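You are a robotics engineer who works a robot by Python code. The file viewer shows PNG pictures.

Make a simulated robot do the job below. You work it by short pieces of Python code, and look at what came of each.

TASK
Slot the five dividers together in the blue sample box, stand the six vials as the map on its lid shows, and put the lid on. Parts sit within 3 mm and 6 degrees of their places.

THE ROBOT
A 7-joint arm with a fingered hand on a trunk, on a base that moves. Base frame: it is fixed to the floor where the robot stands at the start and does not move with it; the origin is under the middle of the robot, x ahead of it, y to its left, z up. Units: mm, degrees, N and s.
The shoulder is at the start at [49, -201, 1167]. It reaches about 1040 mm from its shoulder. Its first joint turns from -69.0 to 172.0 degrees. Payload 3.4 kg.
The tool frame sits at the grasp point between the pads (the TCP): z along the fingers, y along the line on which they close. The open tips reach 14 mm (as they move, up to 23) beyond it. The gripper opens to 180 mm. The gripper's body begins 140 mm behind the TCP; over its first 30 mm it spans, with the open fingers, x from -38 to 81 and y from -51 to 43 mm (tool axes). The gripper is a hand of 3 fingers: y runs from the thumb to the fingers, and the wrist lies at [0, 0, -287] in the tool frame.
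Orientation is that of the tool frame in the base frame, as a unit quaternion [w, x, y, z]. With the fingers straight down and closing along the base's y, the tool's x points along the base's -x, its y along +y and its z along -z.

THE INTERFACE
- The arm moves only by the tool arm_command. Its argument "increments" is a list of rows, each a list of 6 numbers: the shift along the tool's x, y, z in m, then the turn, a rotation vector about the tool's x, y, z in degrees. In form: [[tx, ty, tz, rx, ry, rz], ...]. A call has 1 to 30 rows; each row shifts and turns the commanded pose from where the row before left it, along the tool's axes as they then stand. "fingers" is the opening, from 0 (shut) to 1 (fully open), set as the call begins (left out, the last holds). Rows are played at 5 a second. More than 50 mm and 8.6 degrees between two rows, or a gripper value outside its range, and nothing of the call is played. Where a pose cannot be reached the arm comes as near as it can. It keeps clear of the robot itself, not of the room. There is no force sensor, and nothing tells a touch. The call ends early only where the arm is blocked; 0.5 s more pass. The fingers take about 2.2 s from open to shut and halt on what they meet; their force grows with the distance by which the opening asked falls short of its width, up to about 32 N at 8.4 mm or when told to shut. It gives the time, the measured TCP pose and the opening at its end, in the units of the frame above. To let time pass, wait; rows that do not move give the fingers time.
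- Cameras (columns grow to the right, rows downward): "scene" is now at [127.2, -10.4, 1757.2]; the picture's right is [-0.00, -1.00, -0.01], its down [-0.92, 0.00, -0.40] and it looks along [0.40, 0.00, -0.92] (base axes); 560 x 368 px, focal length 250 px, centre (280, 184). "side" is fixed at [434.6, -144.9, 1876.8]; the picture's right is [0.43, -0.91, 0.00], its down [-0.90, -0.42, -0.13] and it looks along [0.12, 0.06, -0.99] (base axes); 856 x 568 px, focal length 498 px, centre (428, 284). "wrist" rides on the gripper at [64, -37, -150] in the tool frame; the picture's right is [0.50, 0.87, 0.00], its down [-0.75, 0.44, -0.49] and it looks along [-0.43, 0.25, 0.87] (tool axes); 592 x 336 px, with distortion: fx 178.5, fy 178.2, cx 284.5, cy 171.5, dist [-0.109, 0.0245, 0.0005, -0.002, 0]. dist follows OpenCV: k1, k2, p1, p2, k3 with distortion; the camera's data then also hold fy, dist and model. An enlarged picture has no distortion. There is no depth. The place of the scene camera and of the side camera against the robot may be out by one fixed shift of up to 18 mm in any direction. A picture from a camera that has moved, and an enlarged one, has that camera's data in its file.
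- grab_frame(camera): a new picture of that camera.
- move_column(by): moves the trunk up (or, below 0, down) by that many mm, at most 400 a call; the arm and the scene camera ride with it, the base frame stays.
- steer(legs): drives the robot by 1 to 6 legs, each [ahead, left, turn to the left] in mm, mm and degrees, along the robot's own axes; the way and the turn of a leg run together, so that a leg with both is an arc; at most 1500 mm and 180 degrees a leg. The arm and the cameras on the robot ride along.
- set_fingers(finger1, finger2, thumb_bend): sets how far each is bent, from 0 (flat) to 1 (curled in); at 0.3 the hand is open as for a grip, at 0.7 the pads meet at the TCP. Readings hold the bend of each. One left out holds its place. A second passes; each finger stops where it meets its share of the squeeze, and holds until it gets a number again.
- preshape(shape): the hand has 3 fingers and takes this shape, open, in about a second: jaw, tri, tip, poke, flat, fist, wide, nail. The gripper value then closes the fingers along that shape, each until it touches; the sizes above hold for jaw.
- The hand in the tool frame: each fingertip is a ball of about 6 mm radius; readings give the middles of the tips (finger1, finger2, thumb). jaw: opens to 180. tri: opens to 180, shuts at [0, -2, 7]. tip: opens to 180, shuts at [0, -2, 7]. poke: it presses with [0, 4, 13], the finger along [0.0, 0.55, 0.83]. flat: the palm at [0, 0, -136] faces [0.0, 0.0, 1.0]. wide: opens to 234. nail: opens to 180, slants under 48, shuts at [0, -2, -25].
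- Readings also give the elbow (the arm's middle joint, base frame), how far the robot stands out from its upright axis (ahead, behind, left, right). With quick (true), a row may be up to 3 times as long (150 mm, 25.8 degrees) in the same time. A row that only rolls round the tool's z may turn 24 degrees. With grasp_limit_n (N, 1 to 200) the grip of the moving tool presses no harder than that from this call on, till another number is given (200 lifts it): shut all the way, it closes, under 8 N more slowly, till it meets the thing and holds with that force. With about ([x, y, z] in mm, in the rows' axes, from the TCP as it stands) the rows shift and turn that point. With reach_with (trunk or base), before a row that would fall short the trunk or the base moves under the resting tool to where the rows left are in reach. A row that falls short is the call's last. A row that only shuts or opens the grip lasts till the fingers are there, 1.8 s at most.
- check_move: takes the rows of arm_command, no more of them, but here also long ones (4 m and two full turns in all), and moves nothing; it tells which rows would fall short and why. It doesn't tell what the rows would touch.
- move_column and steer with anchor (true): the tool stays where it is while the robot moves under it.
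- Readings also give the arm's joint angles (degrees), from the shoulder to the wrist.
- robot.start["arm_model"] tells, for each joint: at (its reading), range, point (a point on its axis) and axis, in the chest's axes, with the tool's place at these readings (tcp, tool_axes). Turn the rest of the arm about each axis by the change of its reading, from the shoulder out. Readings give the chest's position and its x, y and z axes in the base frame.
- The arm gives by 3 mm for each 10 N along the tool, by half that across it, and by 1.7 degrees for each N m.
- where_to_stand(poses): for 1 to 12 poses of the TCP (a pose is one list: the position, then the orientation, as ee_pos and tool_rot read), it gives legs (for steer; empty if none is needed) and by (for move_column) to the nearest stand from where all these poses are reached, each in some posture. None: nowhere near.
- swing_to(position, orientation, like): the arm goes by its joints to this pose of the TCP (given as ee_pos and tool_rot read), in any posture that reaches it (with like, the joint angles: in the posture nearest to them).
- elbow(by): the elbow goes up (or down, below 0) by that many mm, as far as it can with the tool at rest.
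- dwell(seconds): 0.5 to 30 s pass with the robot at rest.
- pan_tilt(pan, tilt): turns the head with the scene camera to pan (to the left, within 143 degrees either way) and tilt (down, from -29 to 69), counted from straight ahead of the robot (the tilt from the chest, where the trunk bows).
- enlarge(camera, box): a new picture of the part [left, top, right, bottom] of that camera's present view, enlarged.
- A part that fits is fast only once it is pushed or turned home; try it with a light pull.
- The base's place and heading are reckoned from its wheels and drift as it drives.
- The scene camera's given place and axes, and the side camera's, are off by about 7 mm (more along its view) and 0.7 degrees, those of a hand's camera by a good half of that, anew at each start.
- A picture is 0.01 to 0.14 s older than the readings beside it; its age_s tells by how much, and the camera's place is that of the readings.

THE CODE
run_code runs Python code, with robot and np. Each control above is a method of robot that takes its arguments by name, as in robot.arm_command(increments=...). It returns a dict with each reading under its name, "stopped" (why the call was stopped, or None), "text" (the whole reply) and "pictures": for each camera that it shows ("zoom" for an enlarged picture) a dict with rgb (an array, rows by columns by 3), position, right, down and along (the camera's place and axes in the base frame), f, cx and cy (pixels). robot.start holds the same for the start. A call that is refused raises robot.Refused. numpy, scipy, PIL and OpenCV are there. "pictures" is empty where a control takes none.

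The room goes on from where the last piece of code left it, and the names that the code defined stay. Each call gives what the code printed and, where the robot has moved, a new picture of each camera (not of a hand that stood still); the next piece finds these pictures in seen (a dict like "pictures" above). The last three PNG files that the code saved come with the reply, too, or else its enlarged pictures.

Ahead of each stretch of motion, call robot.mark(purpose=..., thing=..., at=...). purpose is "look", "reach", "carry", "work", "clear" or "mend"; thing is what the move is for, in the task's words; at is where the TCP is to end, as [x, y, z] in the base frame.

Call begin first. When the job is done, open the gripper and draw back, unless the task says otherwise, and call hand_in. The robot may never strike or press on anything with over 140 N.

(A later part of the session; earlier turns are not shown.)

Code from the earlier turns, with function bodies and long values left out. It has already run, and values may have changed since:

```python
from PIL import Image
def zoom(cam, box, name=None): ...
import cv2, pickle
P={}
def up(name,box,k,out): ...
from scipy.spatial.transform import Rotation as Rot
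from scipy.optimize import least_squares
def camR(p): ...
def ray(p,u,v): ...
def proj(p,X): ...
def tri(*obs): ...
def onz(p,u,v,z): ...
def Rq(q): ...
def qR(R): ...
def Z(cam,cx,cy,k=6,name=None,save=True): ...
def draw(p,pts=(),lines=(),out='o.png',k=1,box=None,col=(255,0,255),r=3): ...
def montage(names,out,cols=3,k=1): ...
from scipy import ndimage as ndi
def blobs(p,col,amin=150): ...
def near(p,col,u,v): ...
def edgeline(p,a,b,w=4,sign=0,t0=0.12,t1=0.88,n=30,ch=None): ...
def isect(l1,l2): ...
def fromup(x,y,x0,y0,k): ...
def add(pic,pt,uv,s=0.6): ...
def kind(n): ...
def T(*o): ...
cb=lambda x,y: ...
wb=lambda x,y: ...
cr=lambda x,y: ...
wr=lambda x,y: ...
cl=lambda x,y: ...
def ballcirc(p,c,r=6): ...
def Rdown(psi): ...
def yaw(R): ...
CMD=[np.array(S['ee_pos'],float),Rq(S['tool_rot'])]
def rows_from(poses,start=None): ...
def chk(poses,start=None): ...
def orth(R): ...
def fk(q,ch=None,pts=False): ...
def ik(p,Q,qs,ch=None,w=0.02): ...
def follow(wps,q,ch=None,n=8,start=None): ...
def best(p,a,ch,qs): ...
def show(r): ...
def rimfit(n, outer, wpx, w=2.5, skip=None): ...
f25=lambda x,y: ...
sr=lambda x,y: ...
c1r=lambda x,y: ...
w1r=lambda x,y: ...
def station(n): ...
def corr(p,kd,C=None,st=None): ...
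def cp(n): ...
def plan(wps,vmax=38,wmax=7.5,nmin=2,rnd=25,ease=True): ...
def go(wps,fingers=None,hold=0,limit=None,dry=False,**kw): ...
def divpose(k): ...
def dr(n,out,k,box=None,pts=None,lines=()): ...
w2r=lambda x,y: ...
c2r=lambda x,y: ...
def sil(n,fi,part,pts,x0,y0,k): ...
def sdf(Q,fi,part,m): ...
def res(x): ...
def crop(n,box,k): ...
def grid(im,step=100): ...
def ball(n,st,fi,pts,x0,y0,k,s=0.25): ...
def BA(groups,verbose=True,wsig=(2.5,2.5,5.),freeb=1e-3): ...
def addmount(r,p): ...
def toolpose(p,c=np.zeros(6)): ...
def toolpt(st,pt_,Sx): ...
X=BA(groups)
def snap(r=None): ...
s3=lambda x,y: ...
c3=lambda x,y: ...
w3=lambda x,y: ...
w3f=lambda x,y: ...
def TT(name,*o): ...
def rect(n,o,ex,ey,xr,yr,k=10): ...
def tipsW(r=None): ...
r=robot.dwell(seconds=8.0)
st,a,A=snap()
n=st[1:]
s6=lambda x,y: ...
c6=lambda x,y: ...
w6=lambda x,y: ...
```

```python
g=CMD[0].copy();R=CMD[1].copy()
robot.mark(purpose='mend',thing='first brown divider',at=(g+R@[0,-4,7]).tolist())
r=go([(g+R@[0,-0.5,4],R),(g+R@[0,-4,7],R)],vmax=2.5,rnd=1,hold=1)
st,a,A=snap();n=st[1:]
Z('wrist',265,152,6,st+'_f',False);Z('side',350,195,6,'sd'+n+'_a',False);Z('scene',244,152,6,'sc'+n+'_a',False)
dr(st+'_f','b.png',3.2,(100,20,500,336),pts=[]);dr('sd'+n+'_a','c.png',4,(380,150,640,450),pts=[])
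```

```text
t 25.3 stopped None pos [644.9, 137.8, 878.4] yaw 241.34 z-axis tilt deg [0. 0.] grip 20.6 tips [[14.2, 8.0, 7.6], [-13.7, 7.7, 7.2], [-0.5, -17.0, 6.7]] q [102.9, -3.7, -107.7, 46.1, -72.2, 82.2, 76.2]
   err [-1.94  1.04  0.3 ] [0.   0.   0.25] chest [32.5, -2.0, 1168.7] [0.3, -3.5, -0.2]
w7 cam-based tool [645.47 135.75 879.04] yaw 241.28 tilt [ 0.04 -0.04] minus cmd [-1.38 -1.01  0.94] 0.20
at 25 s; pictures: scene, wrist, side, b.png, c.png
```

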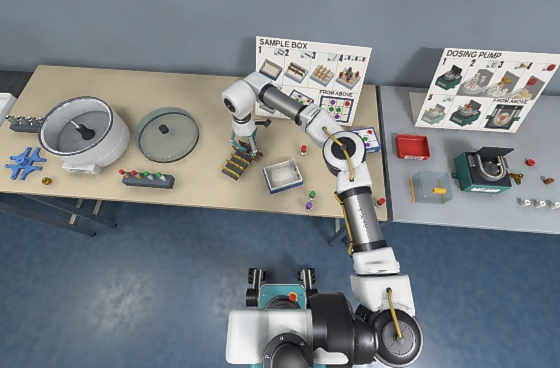

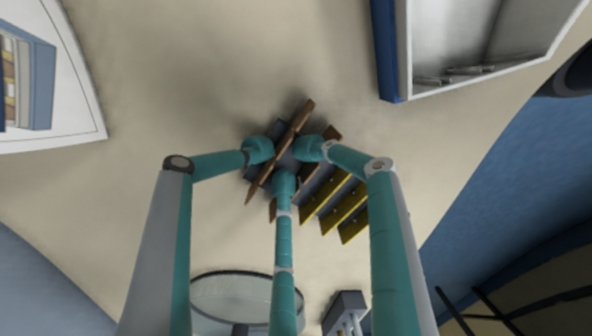

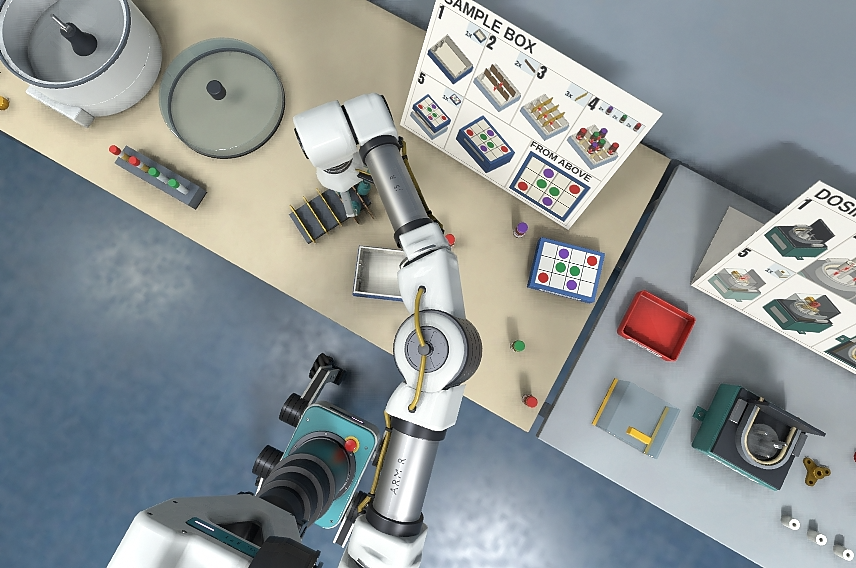

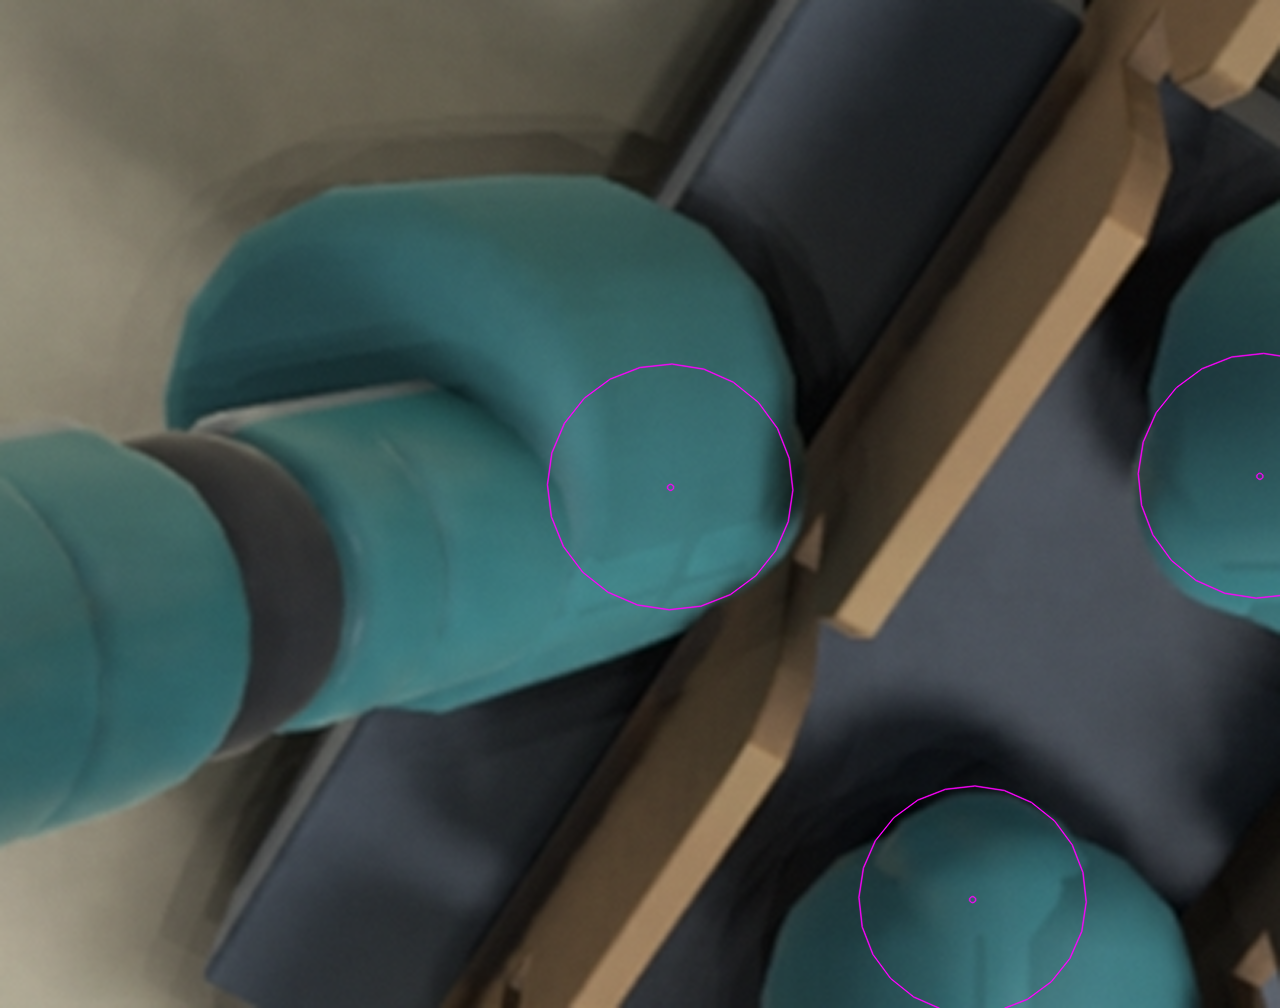

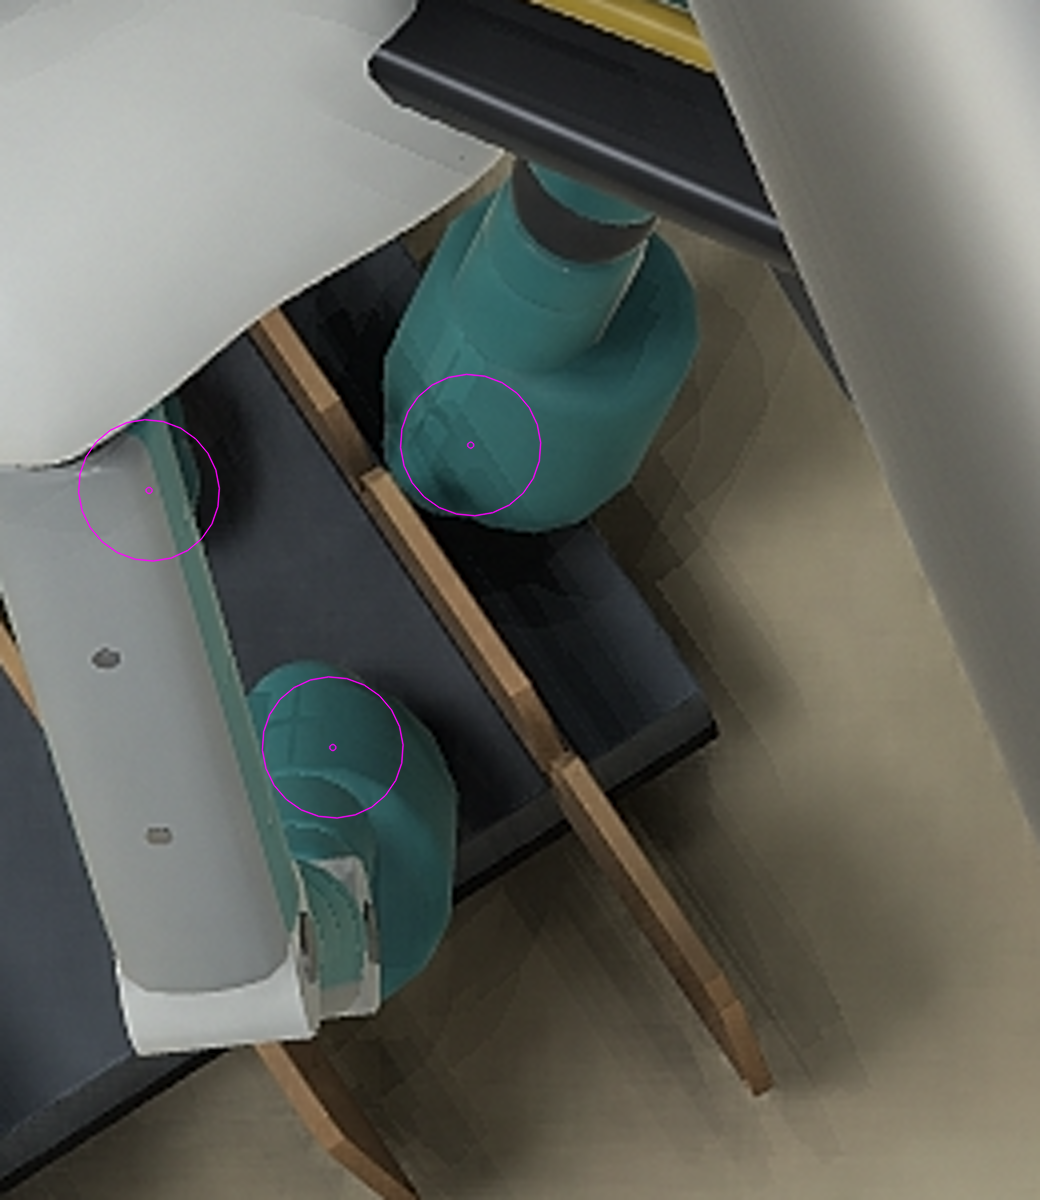

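```python
DIM={'B':dict(L=58.8,H=31.0,t=2.4,cx=1.6,cz=1.6,pitch=30.1,hw=1.6,dx=2.2,dz=4.0,sd=16.5),'Y':dict(L=43.7,H=31.0,t=2.4,cx=1.6,cz=1.6,pitch=30.1,hw=1.6,dx=2.2,dz=4.0,sd=16.5)}
def outline(kd,d=None):
    d=d or DIM[kd];L,H,cx,cz,hw,dx,dz,sd_=[d[k] for k in 'L H cx cz hw dx dz sd'.split()]
    # local: x along, y across, z DOWN from the top edge (like the tool)
    o=[(-L,cz),(-L+cx,0)]
    if kd=='B':
        for s in(-d['pitch'],0,d['pitch']): o+=[(s-hw-dx,0),(s-hw,dz),(s-hw,sd_),(s+hw,sd_),(s+hw,dz),(s+hw+dx,0)]
    o+=[(L-cx,0),(L,cz),(L,H-cz),(L-cx,H)]
    if kd=='Y':
        for s in(d['pitch']/2,-d['pitch']/2): o+=[(s+hw+dx,H),(s+hw,H-dz),(s+hw,H-sd_),(s-hw,H-sd_),(s-hw,H-dz),(s-hw-dx,H)]
    o+=[(-L+cx,H),(-L,H-cz)]
    return np.array(o)
def divedges(kd,pose,d=None):
    d=d or DIM[kd];o=outline(kd,d);c,R=pose;t=d['t']/2;E=[]
    for sgn in(-1,1):
        V=np.c_[o[:,0],np.full(len(o),sgn*t),o[:,1]]@R.T+c
        E+=[(V[i],V[(i+1)%len(o)]) for i in range(len(o))]
    return np.array(E)
def divvis(kd,pose,cam):
    o=outline(kd);c,R=pose;l=R.T@(cam-c);n=len(o);vis=[]
    for sgn in(-1,1):
        for i in range(n):
            a,b=o[i],o[(i+1)%n];nn=np.array([(b-a)[1],-(b-a)[0]])
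            side=nn@(l[[0,2]]-a)>0
            vis.append(bool(sgn*l[1]>1.2 or side))
    return np.array(vis)
def pert(pose,x): return pose[0]+pose[1]@x[:3],pose[1]@Rot.from_rotvec(np.radians(x[3:6])).as_matrix()
_c={}
def prep(n):
    if n not in _c or _c[n][0] is not P[n]['rgb']:
        im=P[n]['rgb'];hsv=cv2.cvtColor(cv2.GaussianBlur(im,(0,0),0.8),cv2.COLOR_RGB2HSV).astype(int);h,s,v=hsv[...,0],hsv[...,1],hsv[...,2]
        m={'teal':(h>75)&(h<100)&(s>70)&(v>25),'B':(h>=5)&(h<=19)&(s>75)&(v>25),'Y':(h>=19)&(h<=32)&(s>130)&(v>25)}
        _c[n]=(im,np.sqrt(im.astype(np.float32)/255+0.02),m)
    return _c[n][1:]
def findedges(n,cam,E,vis,wmm,need=None,step=1.5,thr=0.006,margin=0.8,signs=None):
    im,m=prep(n);H_,W_=im.shape[:2];out=[]
    for ei,(a,b) in enumerate(E):
        if not vis[ei]: continue
        Ln=np.linalg.norm(b-a)
        if Ln<2*margin+.5: continue
        ts=np.linspace(margin/Ln,1-margin/Ln,max(1,int(Ln/step)));W3=a+np.outer(ts,b-a)
        if ((W3-cam['position'])@cam['along']).min()<20: continue
        uv=proj(cam,W3);pa,pb=proj(cam,np.array([a,b]));d=pb-pa
        if np.linalg.norm(d)<3: continue
        d/=np.linalg.norm(d);nn=np.array([-d[1],d[0]])
        sc=cam['f']/((W3.mean(0)-cam['position'])@cam['along']);w=max(1.5,wmm*sc);ss=np.arange(-w-2,w+2.01,.25)
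        for q in uv:
            if not(w+4<q[0]<W_-w-5 and w+4<q[1]<H_-w-5): continue
            xs=q[0]+ss*nn[0];ys=q[1]+ss*nn[1];ix=np.round(xs).astype(int);iy=np.round(ys).astype(int)
            if m['teal'][iy,ix].any(): continue
            if need and not m[need][iy,ix].any(): continue
            pr=np.array([np.mean([ndi.map_coordinates(im[...,k],[ys+e*d[1],xs+e*d[0]],order=1) for e in(-1,0,1)],0) for k in range(3)])
            g3=ndi.gaussian_filter1d(pr,2.5,axis=1,order=1)*4
            gr=np.linalg.norm(g3,axis=0)
            gg=gr*np.exp(-0.5*(ss/w)**2);j=np.argmax(gg[8:-8])+8
            while 8<=j<len(ss)-9 and gr[j+1]>gr[j]: j+=1
            while 8<j<len(ss)-8 and gr[j-1]>gr[j]: j-=1
            if j<=8 or j>=len(ss)-9 or gr[j]<thr: continue
            off=0.5*(gr[j-1]-gr[j+1])/(gr[j-1]-2*gr[j]+gr[j+1]-1e-12);out.append((ei,*(q+nn*(ss[j]+off*.25))))
    return np.array(out).reshape(-1,3)
def edgeres(cam,E,ob):
    i=ob[:,0].astype(int);pa=proj(cam,E[i,0]);pb=proj(cam,E[i,1]);d=pb-pa;d/=np.linalg.norm(d,axis=1)[:,None]
    return (ob[:,1]-pa[:,0])*-d[:,1]+(ob[:,2]-pa[:,1])*d[:,0]
def fitdiv(kd,pose,cams,ws=(1.2,0.8,0.5,0.4),prior=(3,3,3,3,3,3),free=(),zmin=None,verbose=True):
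    p0=pose;x=np.zeros(6+len(free));d0=dict(DIM[kd])
    dd=lambda x:{**d0,**{k:d0[k]+x[6+i] for i,k in enumerate(free)}}
    for w in ws:
        ps=pert(p0,x);E=divedges(kd,ps,dd(x));obs={}
        for n,c in cams.items():
            vis=divvis(kd,ps,c['position'])
            if zmin is not None: vis&=(E[:,:,2].max(1)>zmin)
            obs[n]=findedges(n,c,E,vis,w,need=kd)
        def f(x):
            E=divedges(kd,pert(p0,x),dd(x));return np.concatenate([edgeres(cams[n],E,o)/0.5 for n,o in obs.items() if len(o)]+[x[:6]/prior,x[6:]/1.0])
        s=least_squares(f,x,loss='cauchy');x=s.x
    if verbose: print('fit',{n:len(o) for n,o in obs.items()},'med px %.2f'%(np.median(abs(s.fun))*.5),'moved',x[:6],{k:round(dd(x)[k],2) for k in free})
    return pert(p0,x)
def ptfit(pose,pts,prior=(5,5,5,5,5,5)):
    f=lambda x:np.concatenate([proj(c,pert(pose,x)[0]+pert(pose,x)[1]@np.array(l,float))[0]-uv for c,l,uv in pts]+[x/prior])
    s=least_squares(f,np.zeros(6),loss='soft_l1');print('ptfit res',s.fun[:-6].round(1));return pert(pose,s.x)
def rel(pose,ref):
    c=ref[1].T@(pose[0]-ref[0]);return np.r_[c,np.degrees(Rot.from_matrix(ref[1].T@pose[1]).as_rotvec())]
def drawE(n,cam,Es,out,k,box=None):
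    draw(cam,[],[e for E in Es for e in E],out=out,k=k,box=box)
def visE(kd,pose,cam): return divedges(kd,pose)[divvis(kd,pose,cam['position'])]
# shape from the untouched dividers in the earlier pictures
for k in['B1','B2','Y3','Y2']:
    c,al=divpose(k);ps=(c+[0,0,.3],Rdown(al))
    ns=['sd_rack','sc_rack','sc1_rack','w1_rack','w2_rack']
    ps=fitdiv(k[0],ps,{n:cp(n) for n in ns},free=('L','H','t','pitch'),ws=(1,.7,.5));print(k,ps[0],rel(ps,(c,Rdown(al))))
    if k=='B1': drawE('w2_rack',cp('w2_rack'),[visE('B',ps,cp('w2_rack'))],'a.png',3,(100,0,592,336))
```

```text
fit {'sd_rack': 317, 'sc_rack': 275, 'sc1_rack': 260, 'w1_rack': 277, 'w2_rack': 135} med px 0.15 moved [-0.86  0.11 -0.07  0.16  0.07  0.03] {'L': np.float64(58.51), 'H': np.float64(31.47), 't': np.float64(2.08), 'pitch': np.float64(30.08)}
B1 [624.56 166.09 886.39] [-0.86  0.11 -0.37  0.16  0.07  0.03]
fit {'sd_rack': 325, 'sc_rack': 264, 'sc1_rack': 260, 'w1_rack': 294, 'w2_rack': 287} med px 0.17 moved [-0.97  0.01 -0.05 -0.05  0.14 -0.03] {'L': np.float64(58.58), 'H': np.float64(31.52), 't': np.float64(2.02), 'pitch': np.float64(30.08)}
B2 [652.67 150.73 886.39] [-0.97  0.01 -0.35 -0.05  0.14 -0.03]
fit {'sd_rack': 180, 'sc_rack': 209, 'sc1_rack': 201, 'w1_rack': 216, 'w2_rack': 155} med px 0.12 moved [-0.93  0.04 -0.12  0.05  0.08 -0.11] {'L': np.float64(43.38), 'H': np.float64(31.32), 't': np.float64(2.17), 'pitch': np.float64(30.04)}
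Y3 [596.43 181.43 886.46] [-0.93  0.04 -0.42  0.05  0.08 -0.11]
fit {'sd_rack': 221, 'sc_rack': 215, 'sc1_rack': 206, 'w1_rack': 203, 'w2_rack': 141} med px 0.16 moved [-0.97  0.17 -0.11  0.09  0.1  -0.  ] {'L': np.float64(43.39), 'H': np.float64(31.53), 't': np.float64(2.14), 'pitch': np.float64(30.03)}
Y2 [568.34 196.84 886.45] [-0.97  0.17 -0.41  0.09  0.1  -0.  ]
at 25 s; pictures: a.png
```

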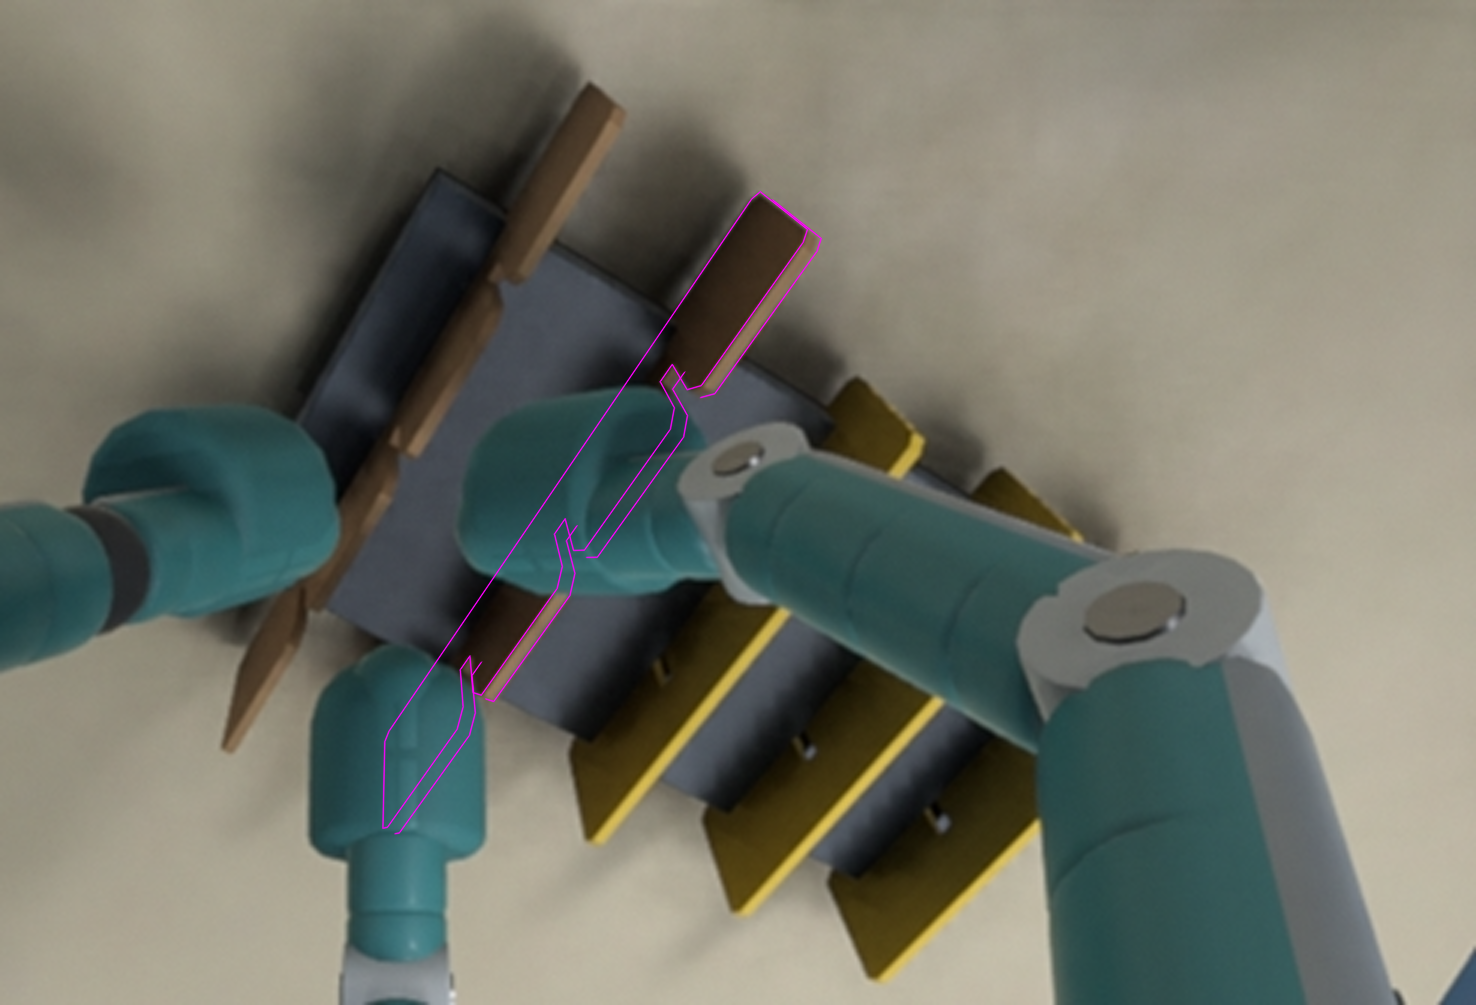

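```python
DIM['B'].update(L=58.55,H=31.55,t=2.05,pitch=30.05,hw=1.45);DIM['Y'].update(L=43.45,H=31.55,t=2.05,pitch=30.05,hw=1.45)
Z('wrist',290,160,2.4,'w7_a',False)
a,A=toolpose(P['w7_full'])
init=(np.array([654.5,131.1,886.4])+A@[0,3,0],Rdown(238.7))
sd7=lambda x,y:fromup(x,y,380,150,4)
init=ptfit(init,[(cp('sd7_a'),(57,0,0),sd7(716,988)),(cp('sd7_a'),(58,0,31),sd7(763,1090)),(cp('sd7_a'),(33.8,0,0),sd7(568,765)),(cp('sd7_a'),(3.7,0,0),sd7(375,478)),(cp('sd7_a'),(-3.7,0,0),sd7(328,406))],prior=(3,3,1,5,1,3))
cams={n:cp(n) for n in['sd7_a','sc7_a']}
B2=fitdiv('B',init,cams);print(B2[0],yaw(B2[1]),'rel tool',rel(B2,(a,A)))
B2w=fitdiv('B',B2,{n:cp(n) for n in['w7_a','w7_f']},ws=(1.5,1,.6,.4));print('wrist only rel tool',rel(B2w,(a,A)))
drawE('w7_a',cp('w7_a'),[visE('B',B2w,cp('w7_a'))],'a.png',3,(100,0,500,336));drawE('sd7_a',cp('sd7_a'),[visE('B',B2,cp('sd7_a'))],'b.png',3,(330,100,660,450))
```

```text
ptfit res [-0.1 -0.2 -0.1 -0.1 -0.2 -0.   0.2  0.   0.2  0.5]
fit {'sd7_a': 191, 'sc7_a': 208} med px 0.11 moved [-0.33 -0.19 -0.11 -0.37  0.22  0.01] {}
[653.46 133.66 886.66] 238.7691213629683 rel tool [-2.   -8.02 -7.61  0.08  0.06  2.52]
fit {'w7_a': 288, 'w7_f': 141} med px 0.31 moved [ 1.77 -0.74 -0.26 -0.01 -0.25  0.06] {}
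wrist only rel tool [-0.2  -8.68 -7.87  0.08 -0.19  2.57]
at 25 s; pictures: a.png, b.png
```

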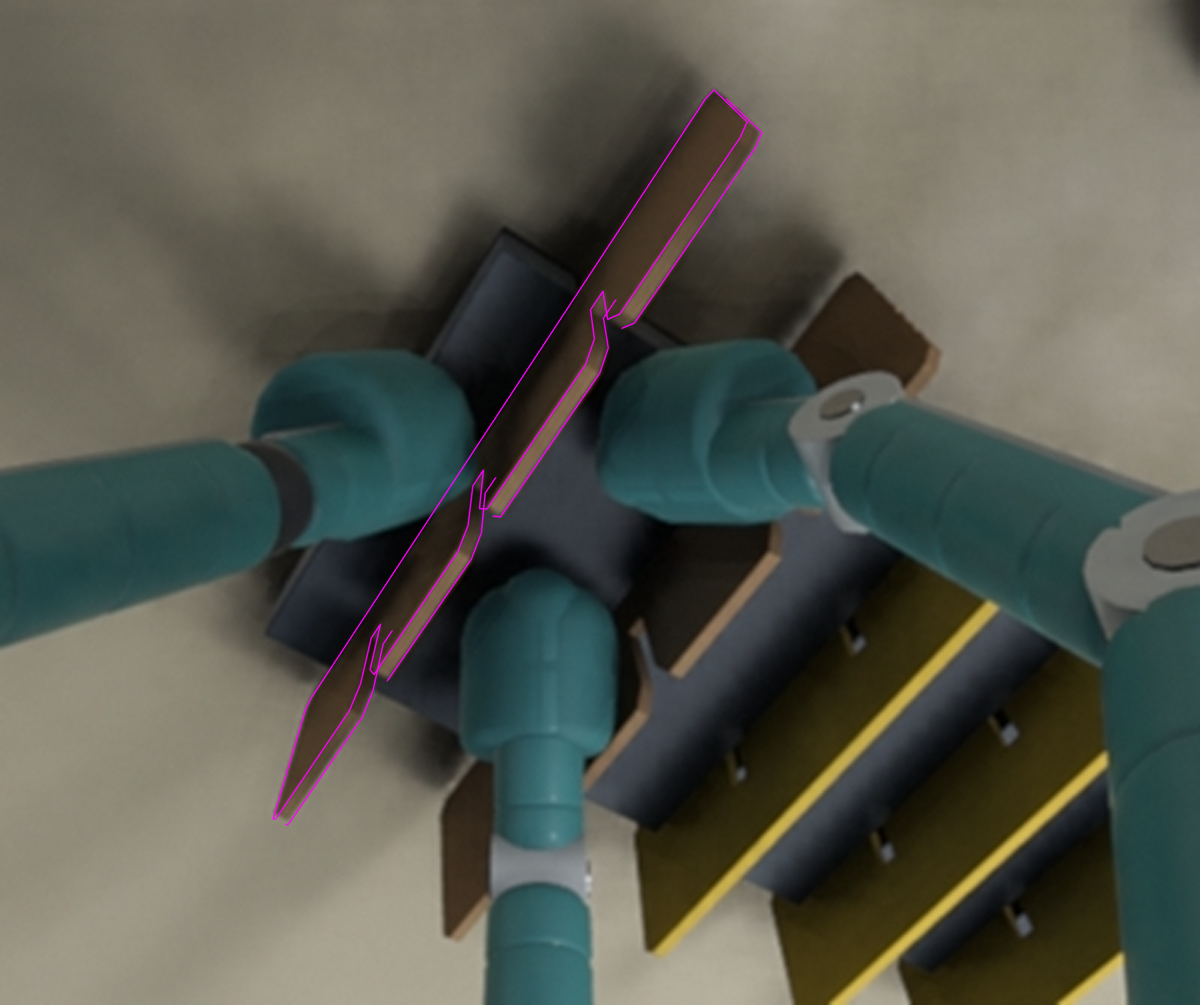

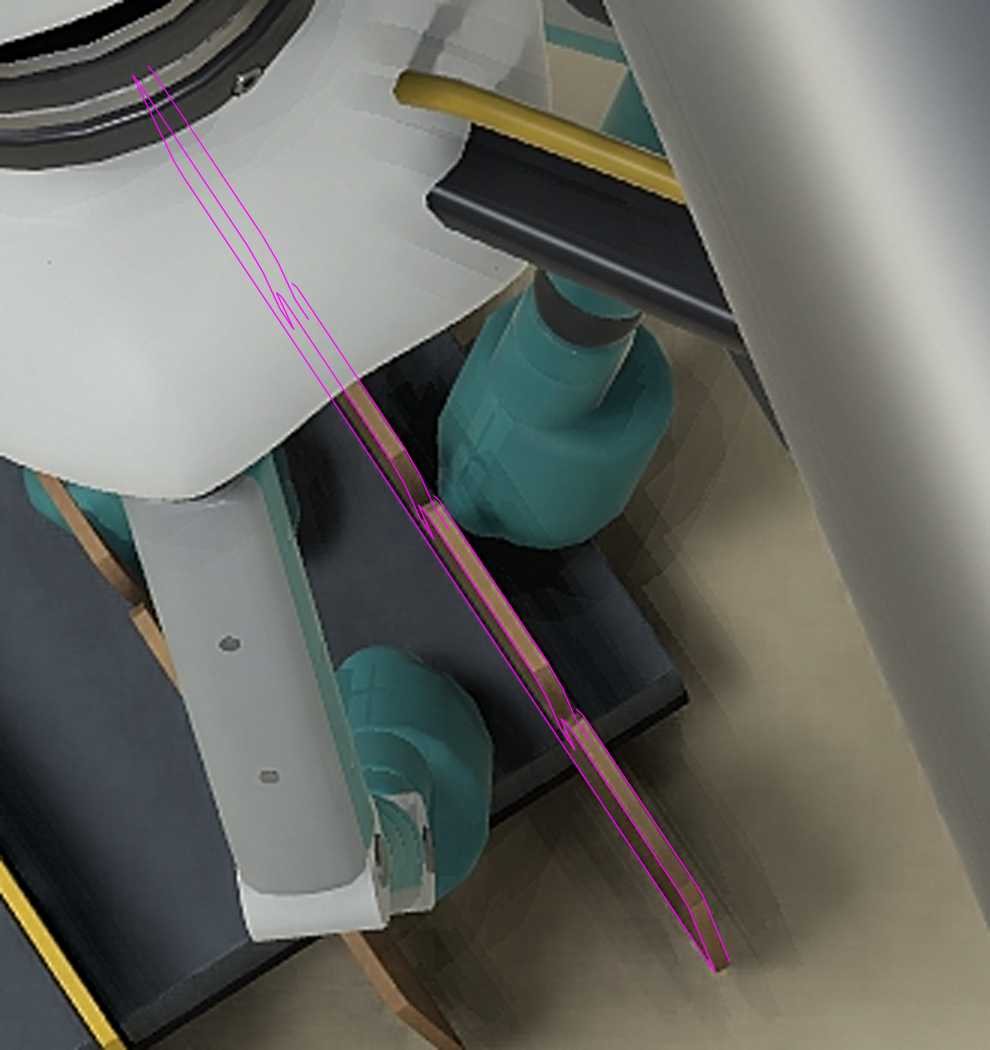

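```python
def compose(ref,x): return pert(ref,np.array(x,float))
def inv_apply(cur_rel,want_rel):
    """object pose in tool now (6-vec) and wanted (6-vec) -> new commanded tool pose"""
    O=compose(CMD,cur_rel);Rw=Rot.from_rotvec(np.radians(want_rel[3:])).as_matrix();R=O[1]@Rw.T
    return O[0]-R@np.array(want_rel[:3],float),R
cur=rel(B2w,(a,A));cur[3:5]=0
g,R=inv_apply(cur,[-15,-2.4,-0.3,0,0,0]);print(g,yaw(R))
robot.mark(purpose='mend',thing='first brown divider',at=g.tolist())
r=go([(g,R)],vmax=7,hold=1)
r=robot.arm_command(increments=[[0]*6],fingers=1/180,grasp_limit_n=12);show(r);print(r['bend'])
st,a,A=snap();n=st[1:]
Z('wrist',283,160,6,st+'_f',False);Z('wrist',285,160,2.4,st+'_a',False);Z('side',350,195,6,'sd'+n+'_a',False);Z('scene',244,152,6,'sc'+n+'_a',False)
Bw=fitdiv('B',compose((a,A),[-15,-2.4,-0.3,0,0,0]),{n_:cp(n_) for n_ in[st+'_a',st+'_f']},ws=(2,1.5,1,.6,.4));print('in hand',rel(Bw,(a,A)))
drawE(st+'_a',cp(st+'_a'),[visE('B',Bw,cp(st+'_a'))],'a.png',3,(100,0,500,336));dr(st+'_f','b.png',3,(80,0,520,336),pts=[])
```

```text
[644.66 121.2  885.67] 238.51228757583084
t 26.8 stopped None pos [643.9, 121.4, 885.2] yaw 238.82 z-axis tilt deg [-0.06  0.1 ] grip 19.6 tips [[14.2, 8.0, 7.6], [-13.7, 7.7, 7.2], [-0.7, -16.1, 6.9]] q [103.9, -0.9, -107.5, 49.7, -72.2, 82.3, 79.4]
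   err [-0.76  0.2  -0.47] [0.1  0.06 0.31] chest [32.9, -2.0, 1168.6] [0.3, -3.5, -0.2]
t 28.0 stopped None pos [644.0, 121.3, 885.3] yaw 238.82 z-axis tilt deg [-0.06  0.1 ] grip 1.0 tips [[6.2, 4.7, 8.1], [-4.8, 3.2, 7.4], [0.0, -7.7, 8.5]] q [103.9, -1.0, -107.5, 49.6, -72.2, 82.3, 79.4]
   err [-0.66  0.1  -0.37] [0.1  0.06 0.31] chest [32.8, -2.1, 1168.6] [0.3, -3.5, -0.2]
[0.7, 0.7, 0.7]
w8 cam-based tool [643.53 120.16 885.83] yaw 238.73 tilt [-0.11  0.03] minus cmd [-1.13 -1.05  0.16] 0.22
fit {'w8_a': 205, 'w8_f': 71} med px 0.26 moved [-0.91  0.01  0.73 -0.01  0.13  0.45] {}
in hand [-15.91  -2.39   0.43  -0.01   0.13   0.45]
at 28 s; pictures: scene, wrist, side, a.png, b.png
```

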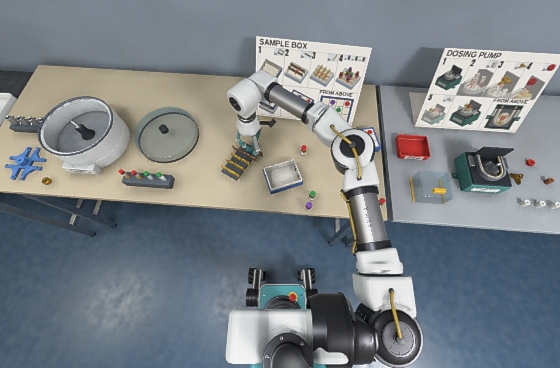

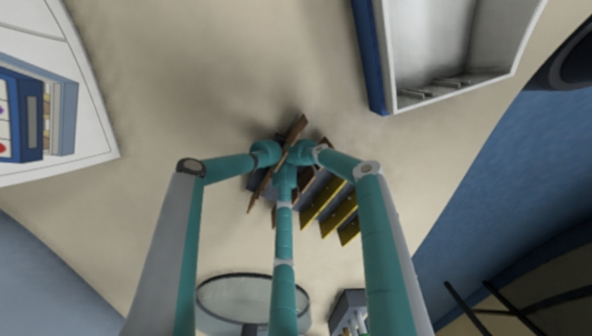

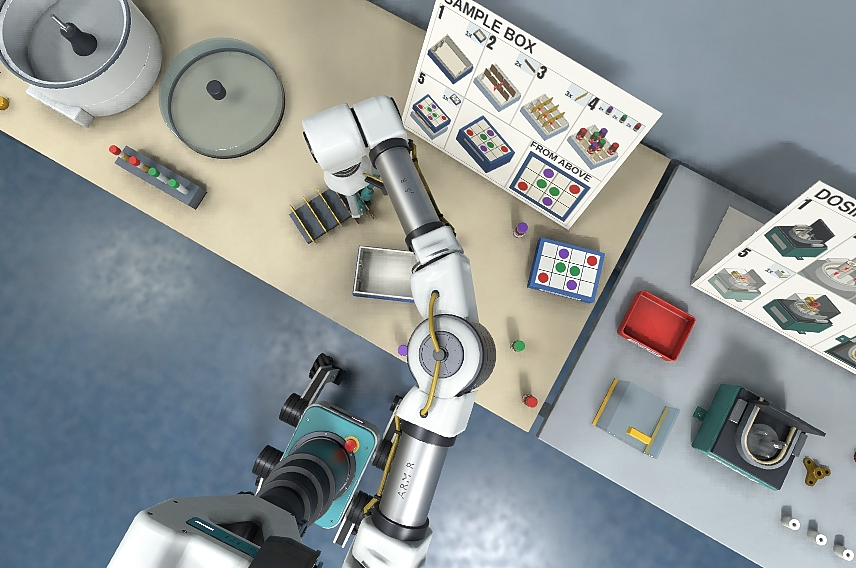

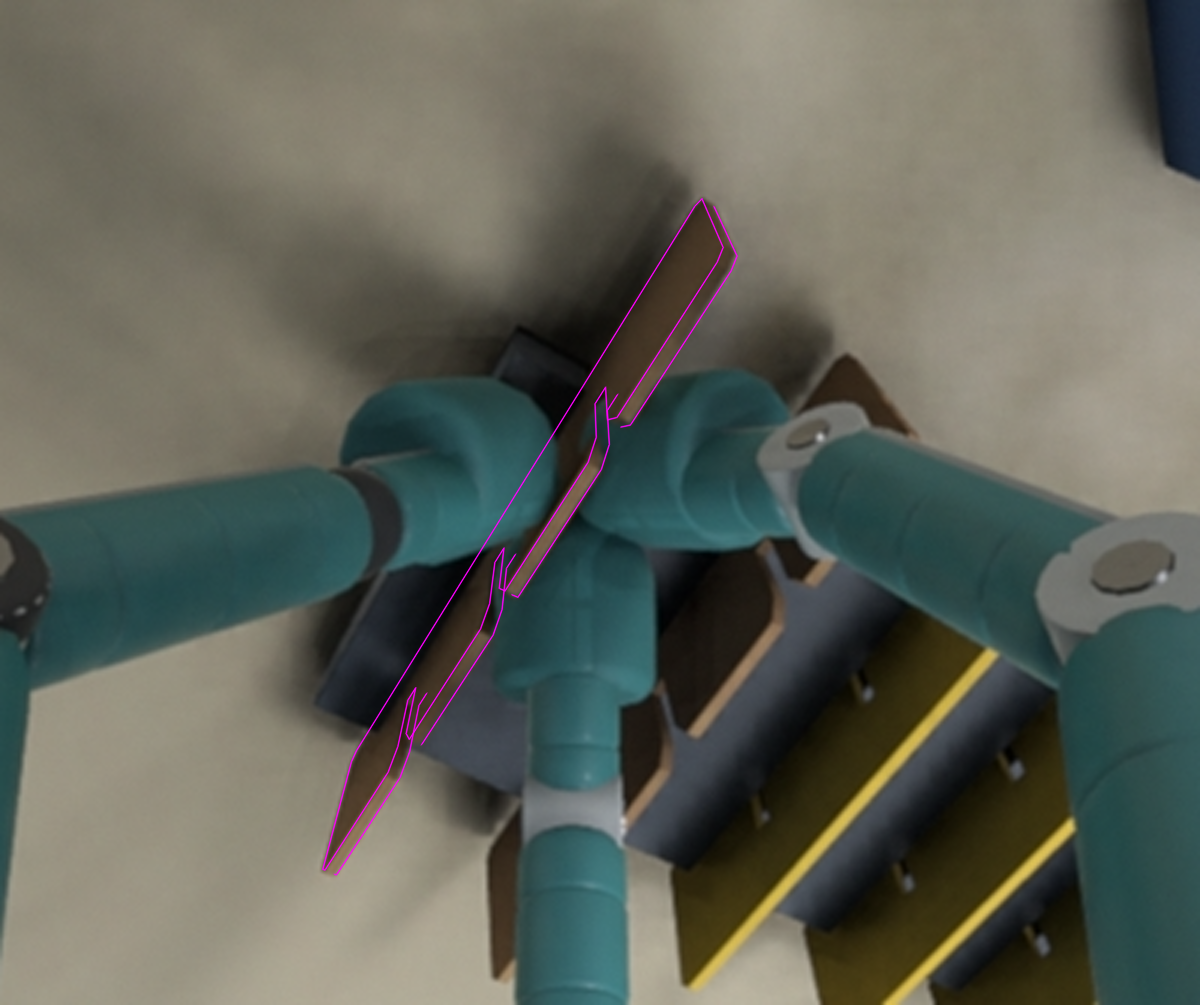

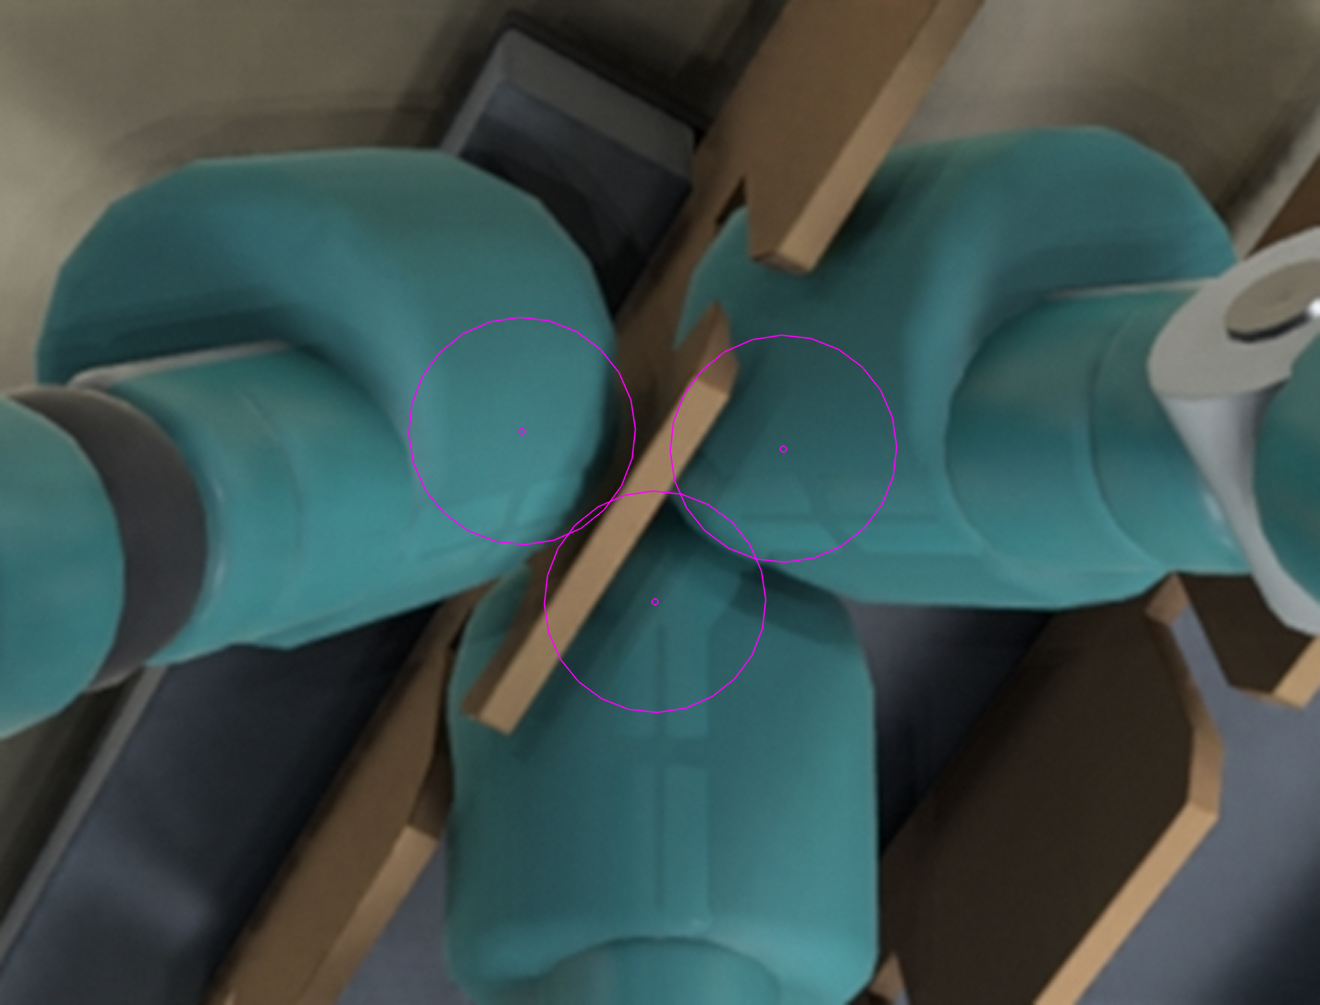

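```python
g=CMD[0].copy();R=CMD[1].copy()
robot.mark(purpose='carry',thing='first brown divider',at=[520,-18,887])
r=go([(g+[0,0,48],R)],vmax=14)
def look(kd,guess,extra=True):
    st,a,A=snap();n=st[1:]
    Z('wrist',283,160,6,st+'_f',False);Z('wrist',285,160,2.4,st+'_a',False)
    Bw=fitdiv(kd,compose((a,A),guess),{n_:cp(n_) for n_ in[st+'_a',st+'_f']},ws=(2,1.5,1,.6,.4));h=rel(Bw,(a,A));print('in hand',h)
    drawE(st+'_a',cp(st+'_a'),[visE(kd,Bw,cp(st+'_a'))],'a.png',3,(100,0,500,336))
    return st,a,A,h
st,a,A,h=look('B',[-15.9,-2.4,0.4,0,0,0.4])
```

```text
t 29.7 stopped None pos [644.4, 120.8, 935.0] yaw 238.82 z-axis tilt deg [-0.06  0.1 ] grip 1.5 tips [[2.9, 3.9, 7.7], [-3.4, 4.0, 7.0], [0.0, -5.8, 6.4]] q [107.4, -1.1, -105.8, 48.6, -70.7, 86.1, 78.7]
   err [-0.26 -0.4   1.33] [0.1  0.06 0.31] chest [32.8, -2.1, 1168.6] [0.3, -3.5, -0.2]
w9 cam-based tool [644.99 121.71 934.65] yaw 238.69 tilt [-0.14  0.05] minus cmd [0.33 0.5  0.98] 0.18
fit {'w9_a': 215, 'w9_f': 93} med px 0.17 moved [-1.33  1.06  3.    1.28  9.92  0.44] {}
in hand [-17.24  -1.35   3.4    1.25   9.92   0.83]
at 30 s; pictures: scene, wrist, side, a.png
```

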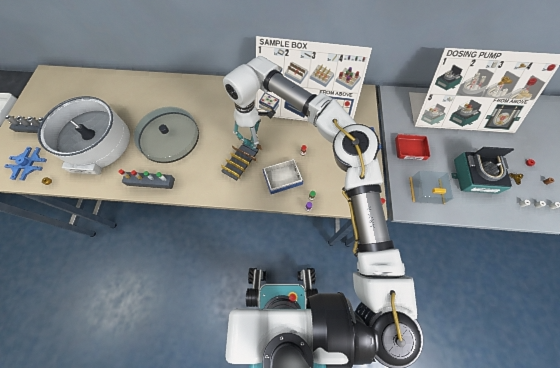

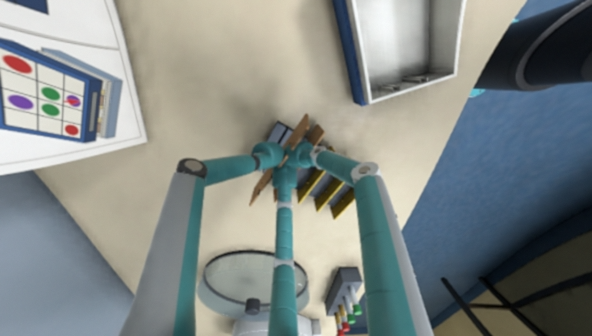

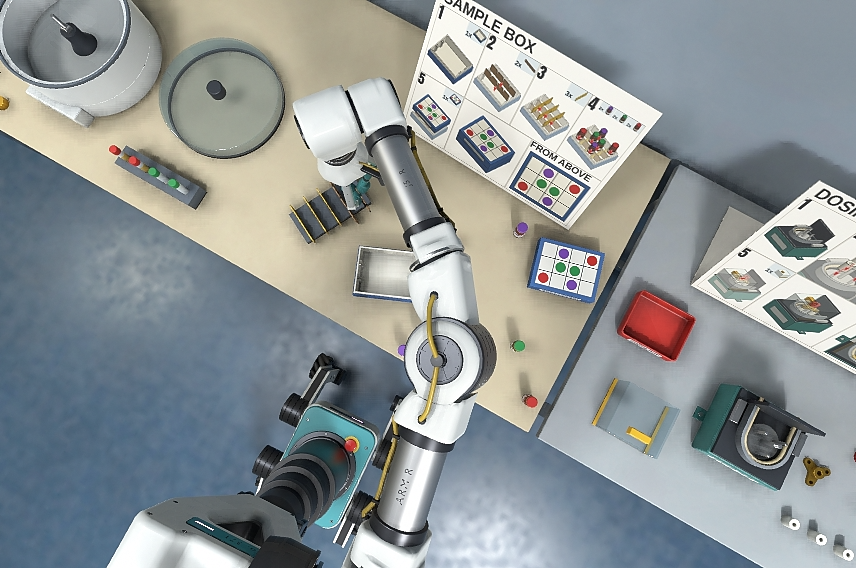

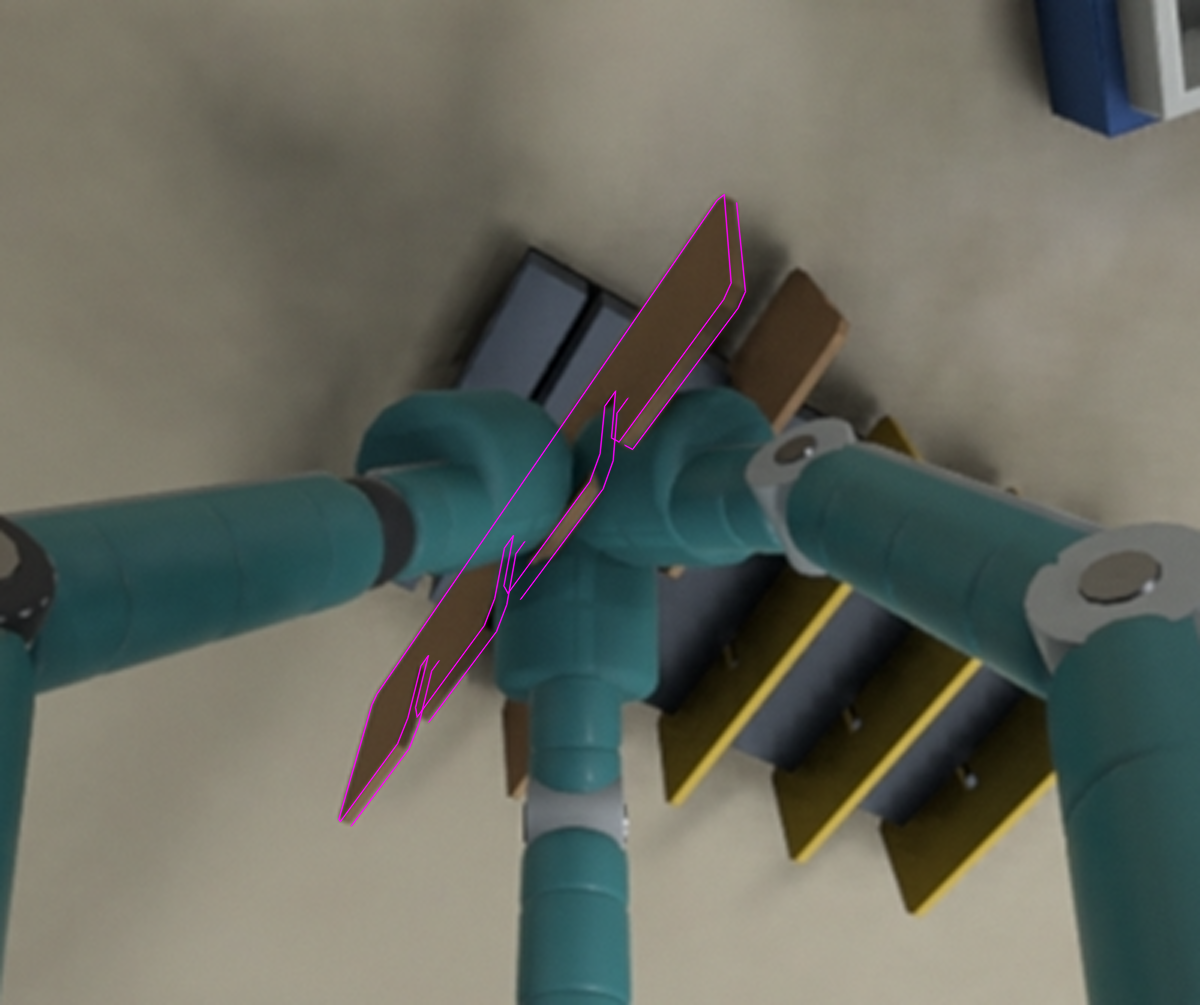

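```python
BD=dict(a=62.0,b=47.0,w=3.0,hs=12.5,hb=39.3,A=65.0,B=50.0,hf=36.0)
def boxedges(pose,cam,d=None):
    d=d or BD;c,R=pose;l=R.T@(cam-c);E=[];vis=[]
    def ring(a,b,z,v):
        V=np.array([[-a,-b,z],[a,-b,z],[a,b,z],[-a,b,z]])
        for i in range(4): E.append((V[i],V[(i+1)%4]));vis.append(v[i])
    out=[l[1]<-d['B'],l[0]>d['A'],l[1]>d['B'],l[0]<-d['A']]
    ring(d['a'],d['b'],0,[True]*4);ring(d['a']-d['w'],d['b']-d['w'],0,[True]*4)
    # blue shoulder's outer edge: silhouette on sides whose wall is hidden, if it peeps out
    def peep(i):
        k=[1,0,1,0][i];s=[-1,1,1,-1][i];o=[d['a'],d['b']][k];O=[d['A'],d['B']][k]
        hid=o+(o-s*l[k])*d['hs']/(-l[2]);return (not out[i]) and O-hid>1.2
    ring(d['A'],d['B'],d['hs'],[peep(i) for i in range(4)]);ring(d['A'],d['B'],d['hb'],out)
    ring(d['a'],d['b'],d['hs'],out)
    return np.array(E)@R.T+c,np.array(vis)
def fitbox(pose,cams,ws=(1.5,1,0.6,0.5),prior=(3,3,3,1,1,2),free=(),verbose=True,avoid=True):
    p0=pose;x=np.zeros(6+len(free));dd=lambda x:{**BD,**{k:BD[k]+x[6+i] for i,k in enumerate(free)}}
    for w in ws:
        obs={}
        for n,c in cams.items():
            E,vis=boxedges(pert(p0,x),c['position'],dd(x));o=findedges(n,c,E,vis,w,step=2.5,margin=3)
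            if len(o):
                m=prep(n)[1];bad=ndi.binary_dilation(m['Y'],iterations=4);o=o[~bad[o[:,2].astype(int),o[:,1].astype(int)]]
            obs[n]=o
        def f(x):
            return np.concatenate([edgeres(cams[n],boxedges(pert(p0,x),cams[n]['position'],dd(x))[0],o)/0.5 for n,o in obs.items() if len(o)]+[x[:6]/prior,x[6:]/1.0])
        s=least_squares(f,x,loss='cauchy');x=s.x
    if verbose: print('boxfit',{n:len(o) for n,o in obs.items()},'med px %.2f'%(np.median(abs(s.fun))*.5),'moved',x[:6],{k:round(float(dd(x)[k]),2) for k in free})
    return pert(p0,x),dd(x)
bc=np.mean([X[k] for k in['bA','bB','bC','bD']],0);d_=X['bB']-X['bA']+X['bC']-X['bD'];BOX=(bc,Rdown(np.degrees(np.arctan2(d_[1],d_[0]))))
BOX,d=fitbox(BOX,{n:cp(n) for n in['sd_box','sc_box','sc1_box','w0_box','w1_box','w1_boxa','w1_boxb']},free=('a','b','w','hs','hb','A','B'));BD.update(d)
print(BOX[0],yaw(BOX[1]),BOX[1][:,2]);BOX=(BOX[0],Rdown(yaw(BOX[1])))
# guides: rectify the right end wall from the scene camera, and triangulate their tops
up('w1_boxa',(100,20,520,300),3,'b.png')
E,vis=boxedges(BOX,cp('w0_box')['position']);drawE('w0_box',cp('w0_box'),[E[vis]],'a.png',4,(130,50,440,270))
Rb=BOX[1]
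i1=rect('sc1_box',BOX[0]+Rb@[BD['a']-BD['w']-4,0,0],Rb[:,1],[0,0,1],(-46,46),(-42,4),12)
i2=rect('w0_box',BOX[0]+Rb@[-BD['a']+BD['w']+4,0,0],Rb[:,1],[0,0,1],(-46,46),(-42,4),12)
Image.fromarray(np.vstack([i1,i2])).save('c.png')
```

```text
boxfit {'sd_box': 553, 'sc_box': 479, 'sc1_box': 478, 'w0_box': 513, 'w1_box': 452, 'w1_boxa': 231, 'w1_boxb': 252} med px 0.17 moved [ 0.02 -0.   -0.01  0.15 -0.06 -0.04] {'a': 62.13, 'b': 47.12, 'w': 3.12, 'hs': 12.74, 'hb': 39.66, 'A': 65.6, 'B': 50.71}
[529.68   2.86 890.46] 288.780939770876 [ 0.  0. -1.]
at 30 s; pictures: b.png, a.png, c.png
```

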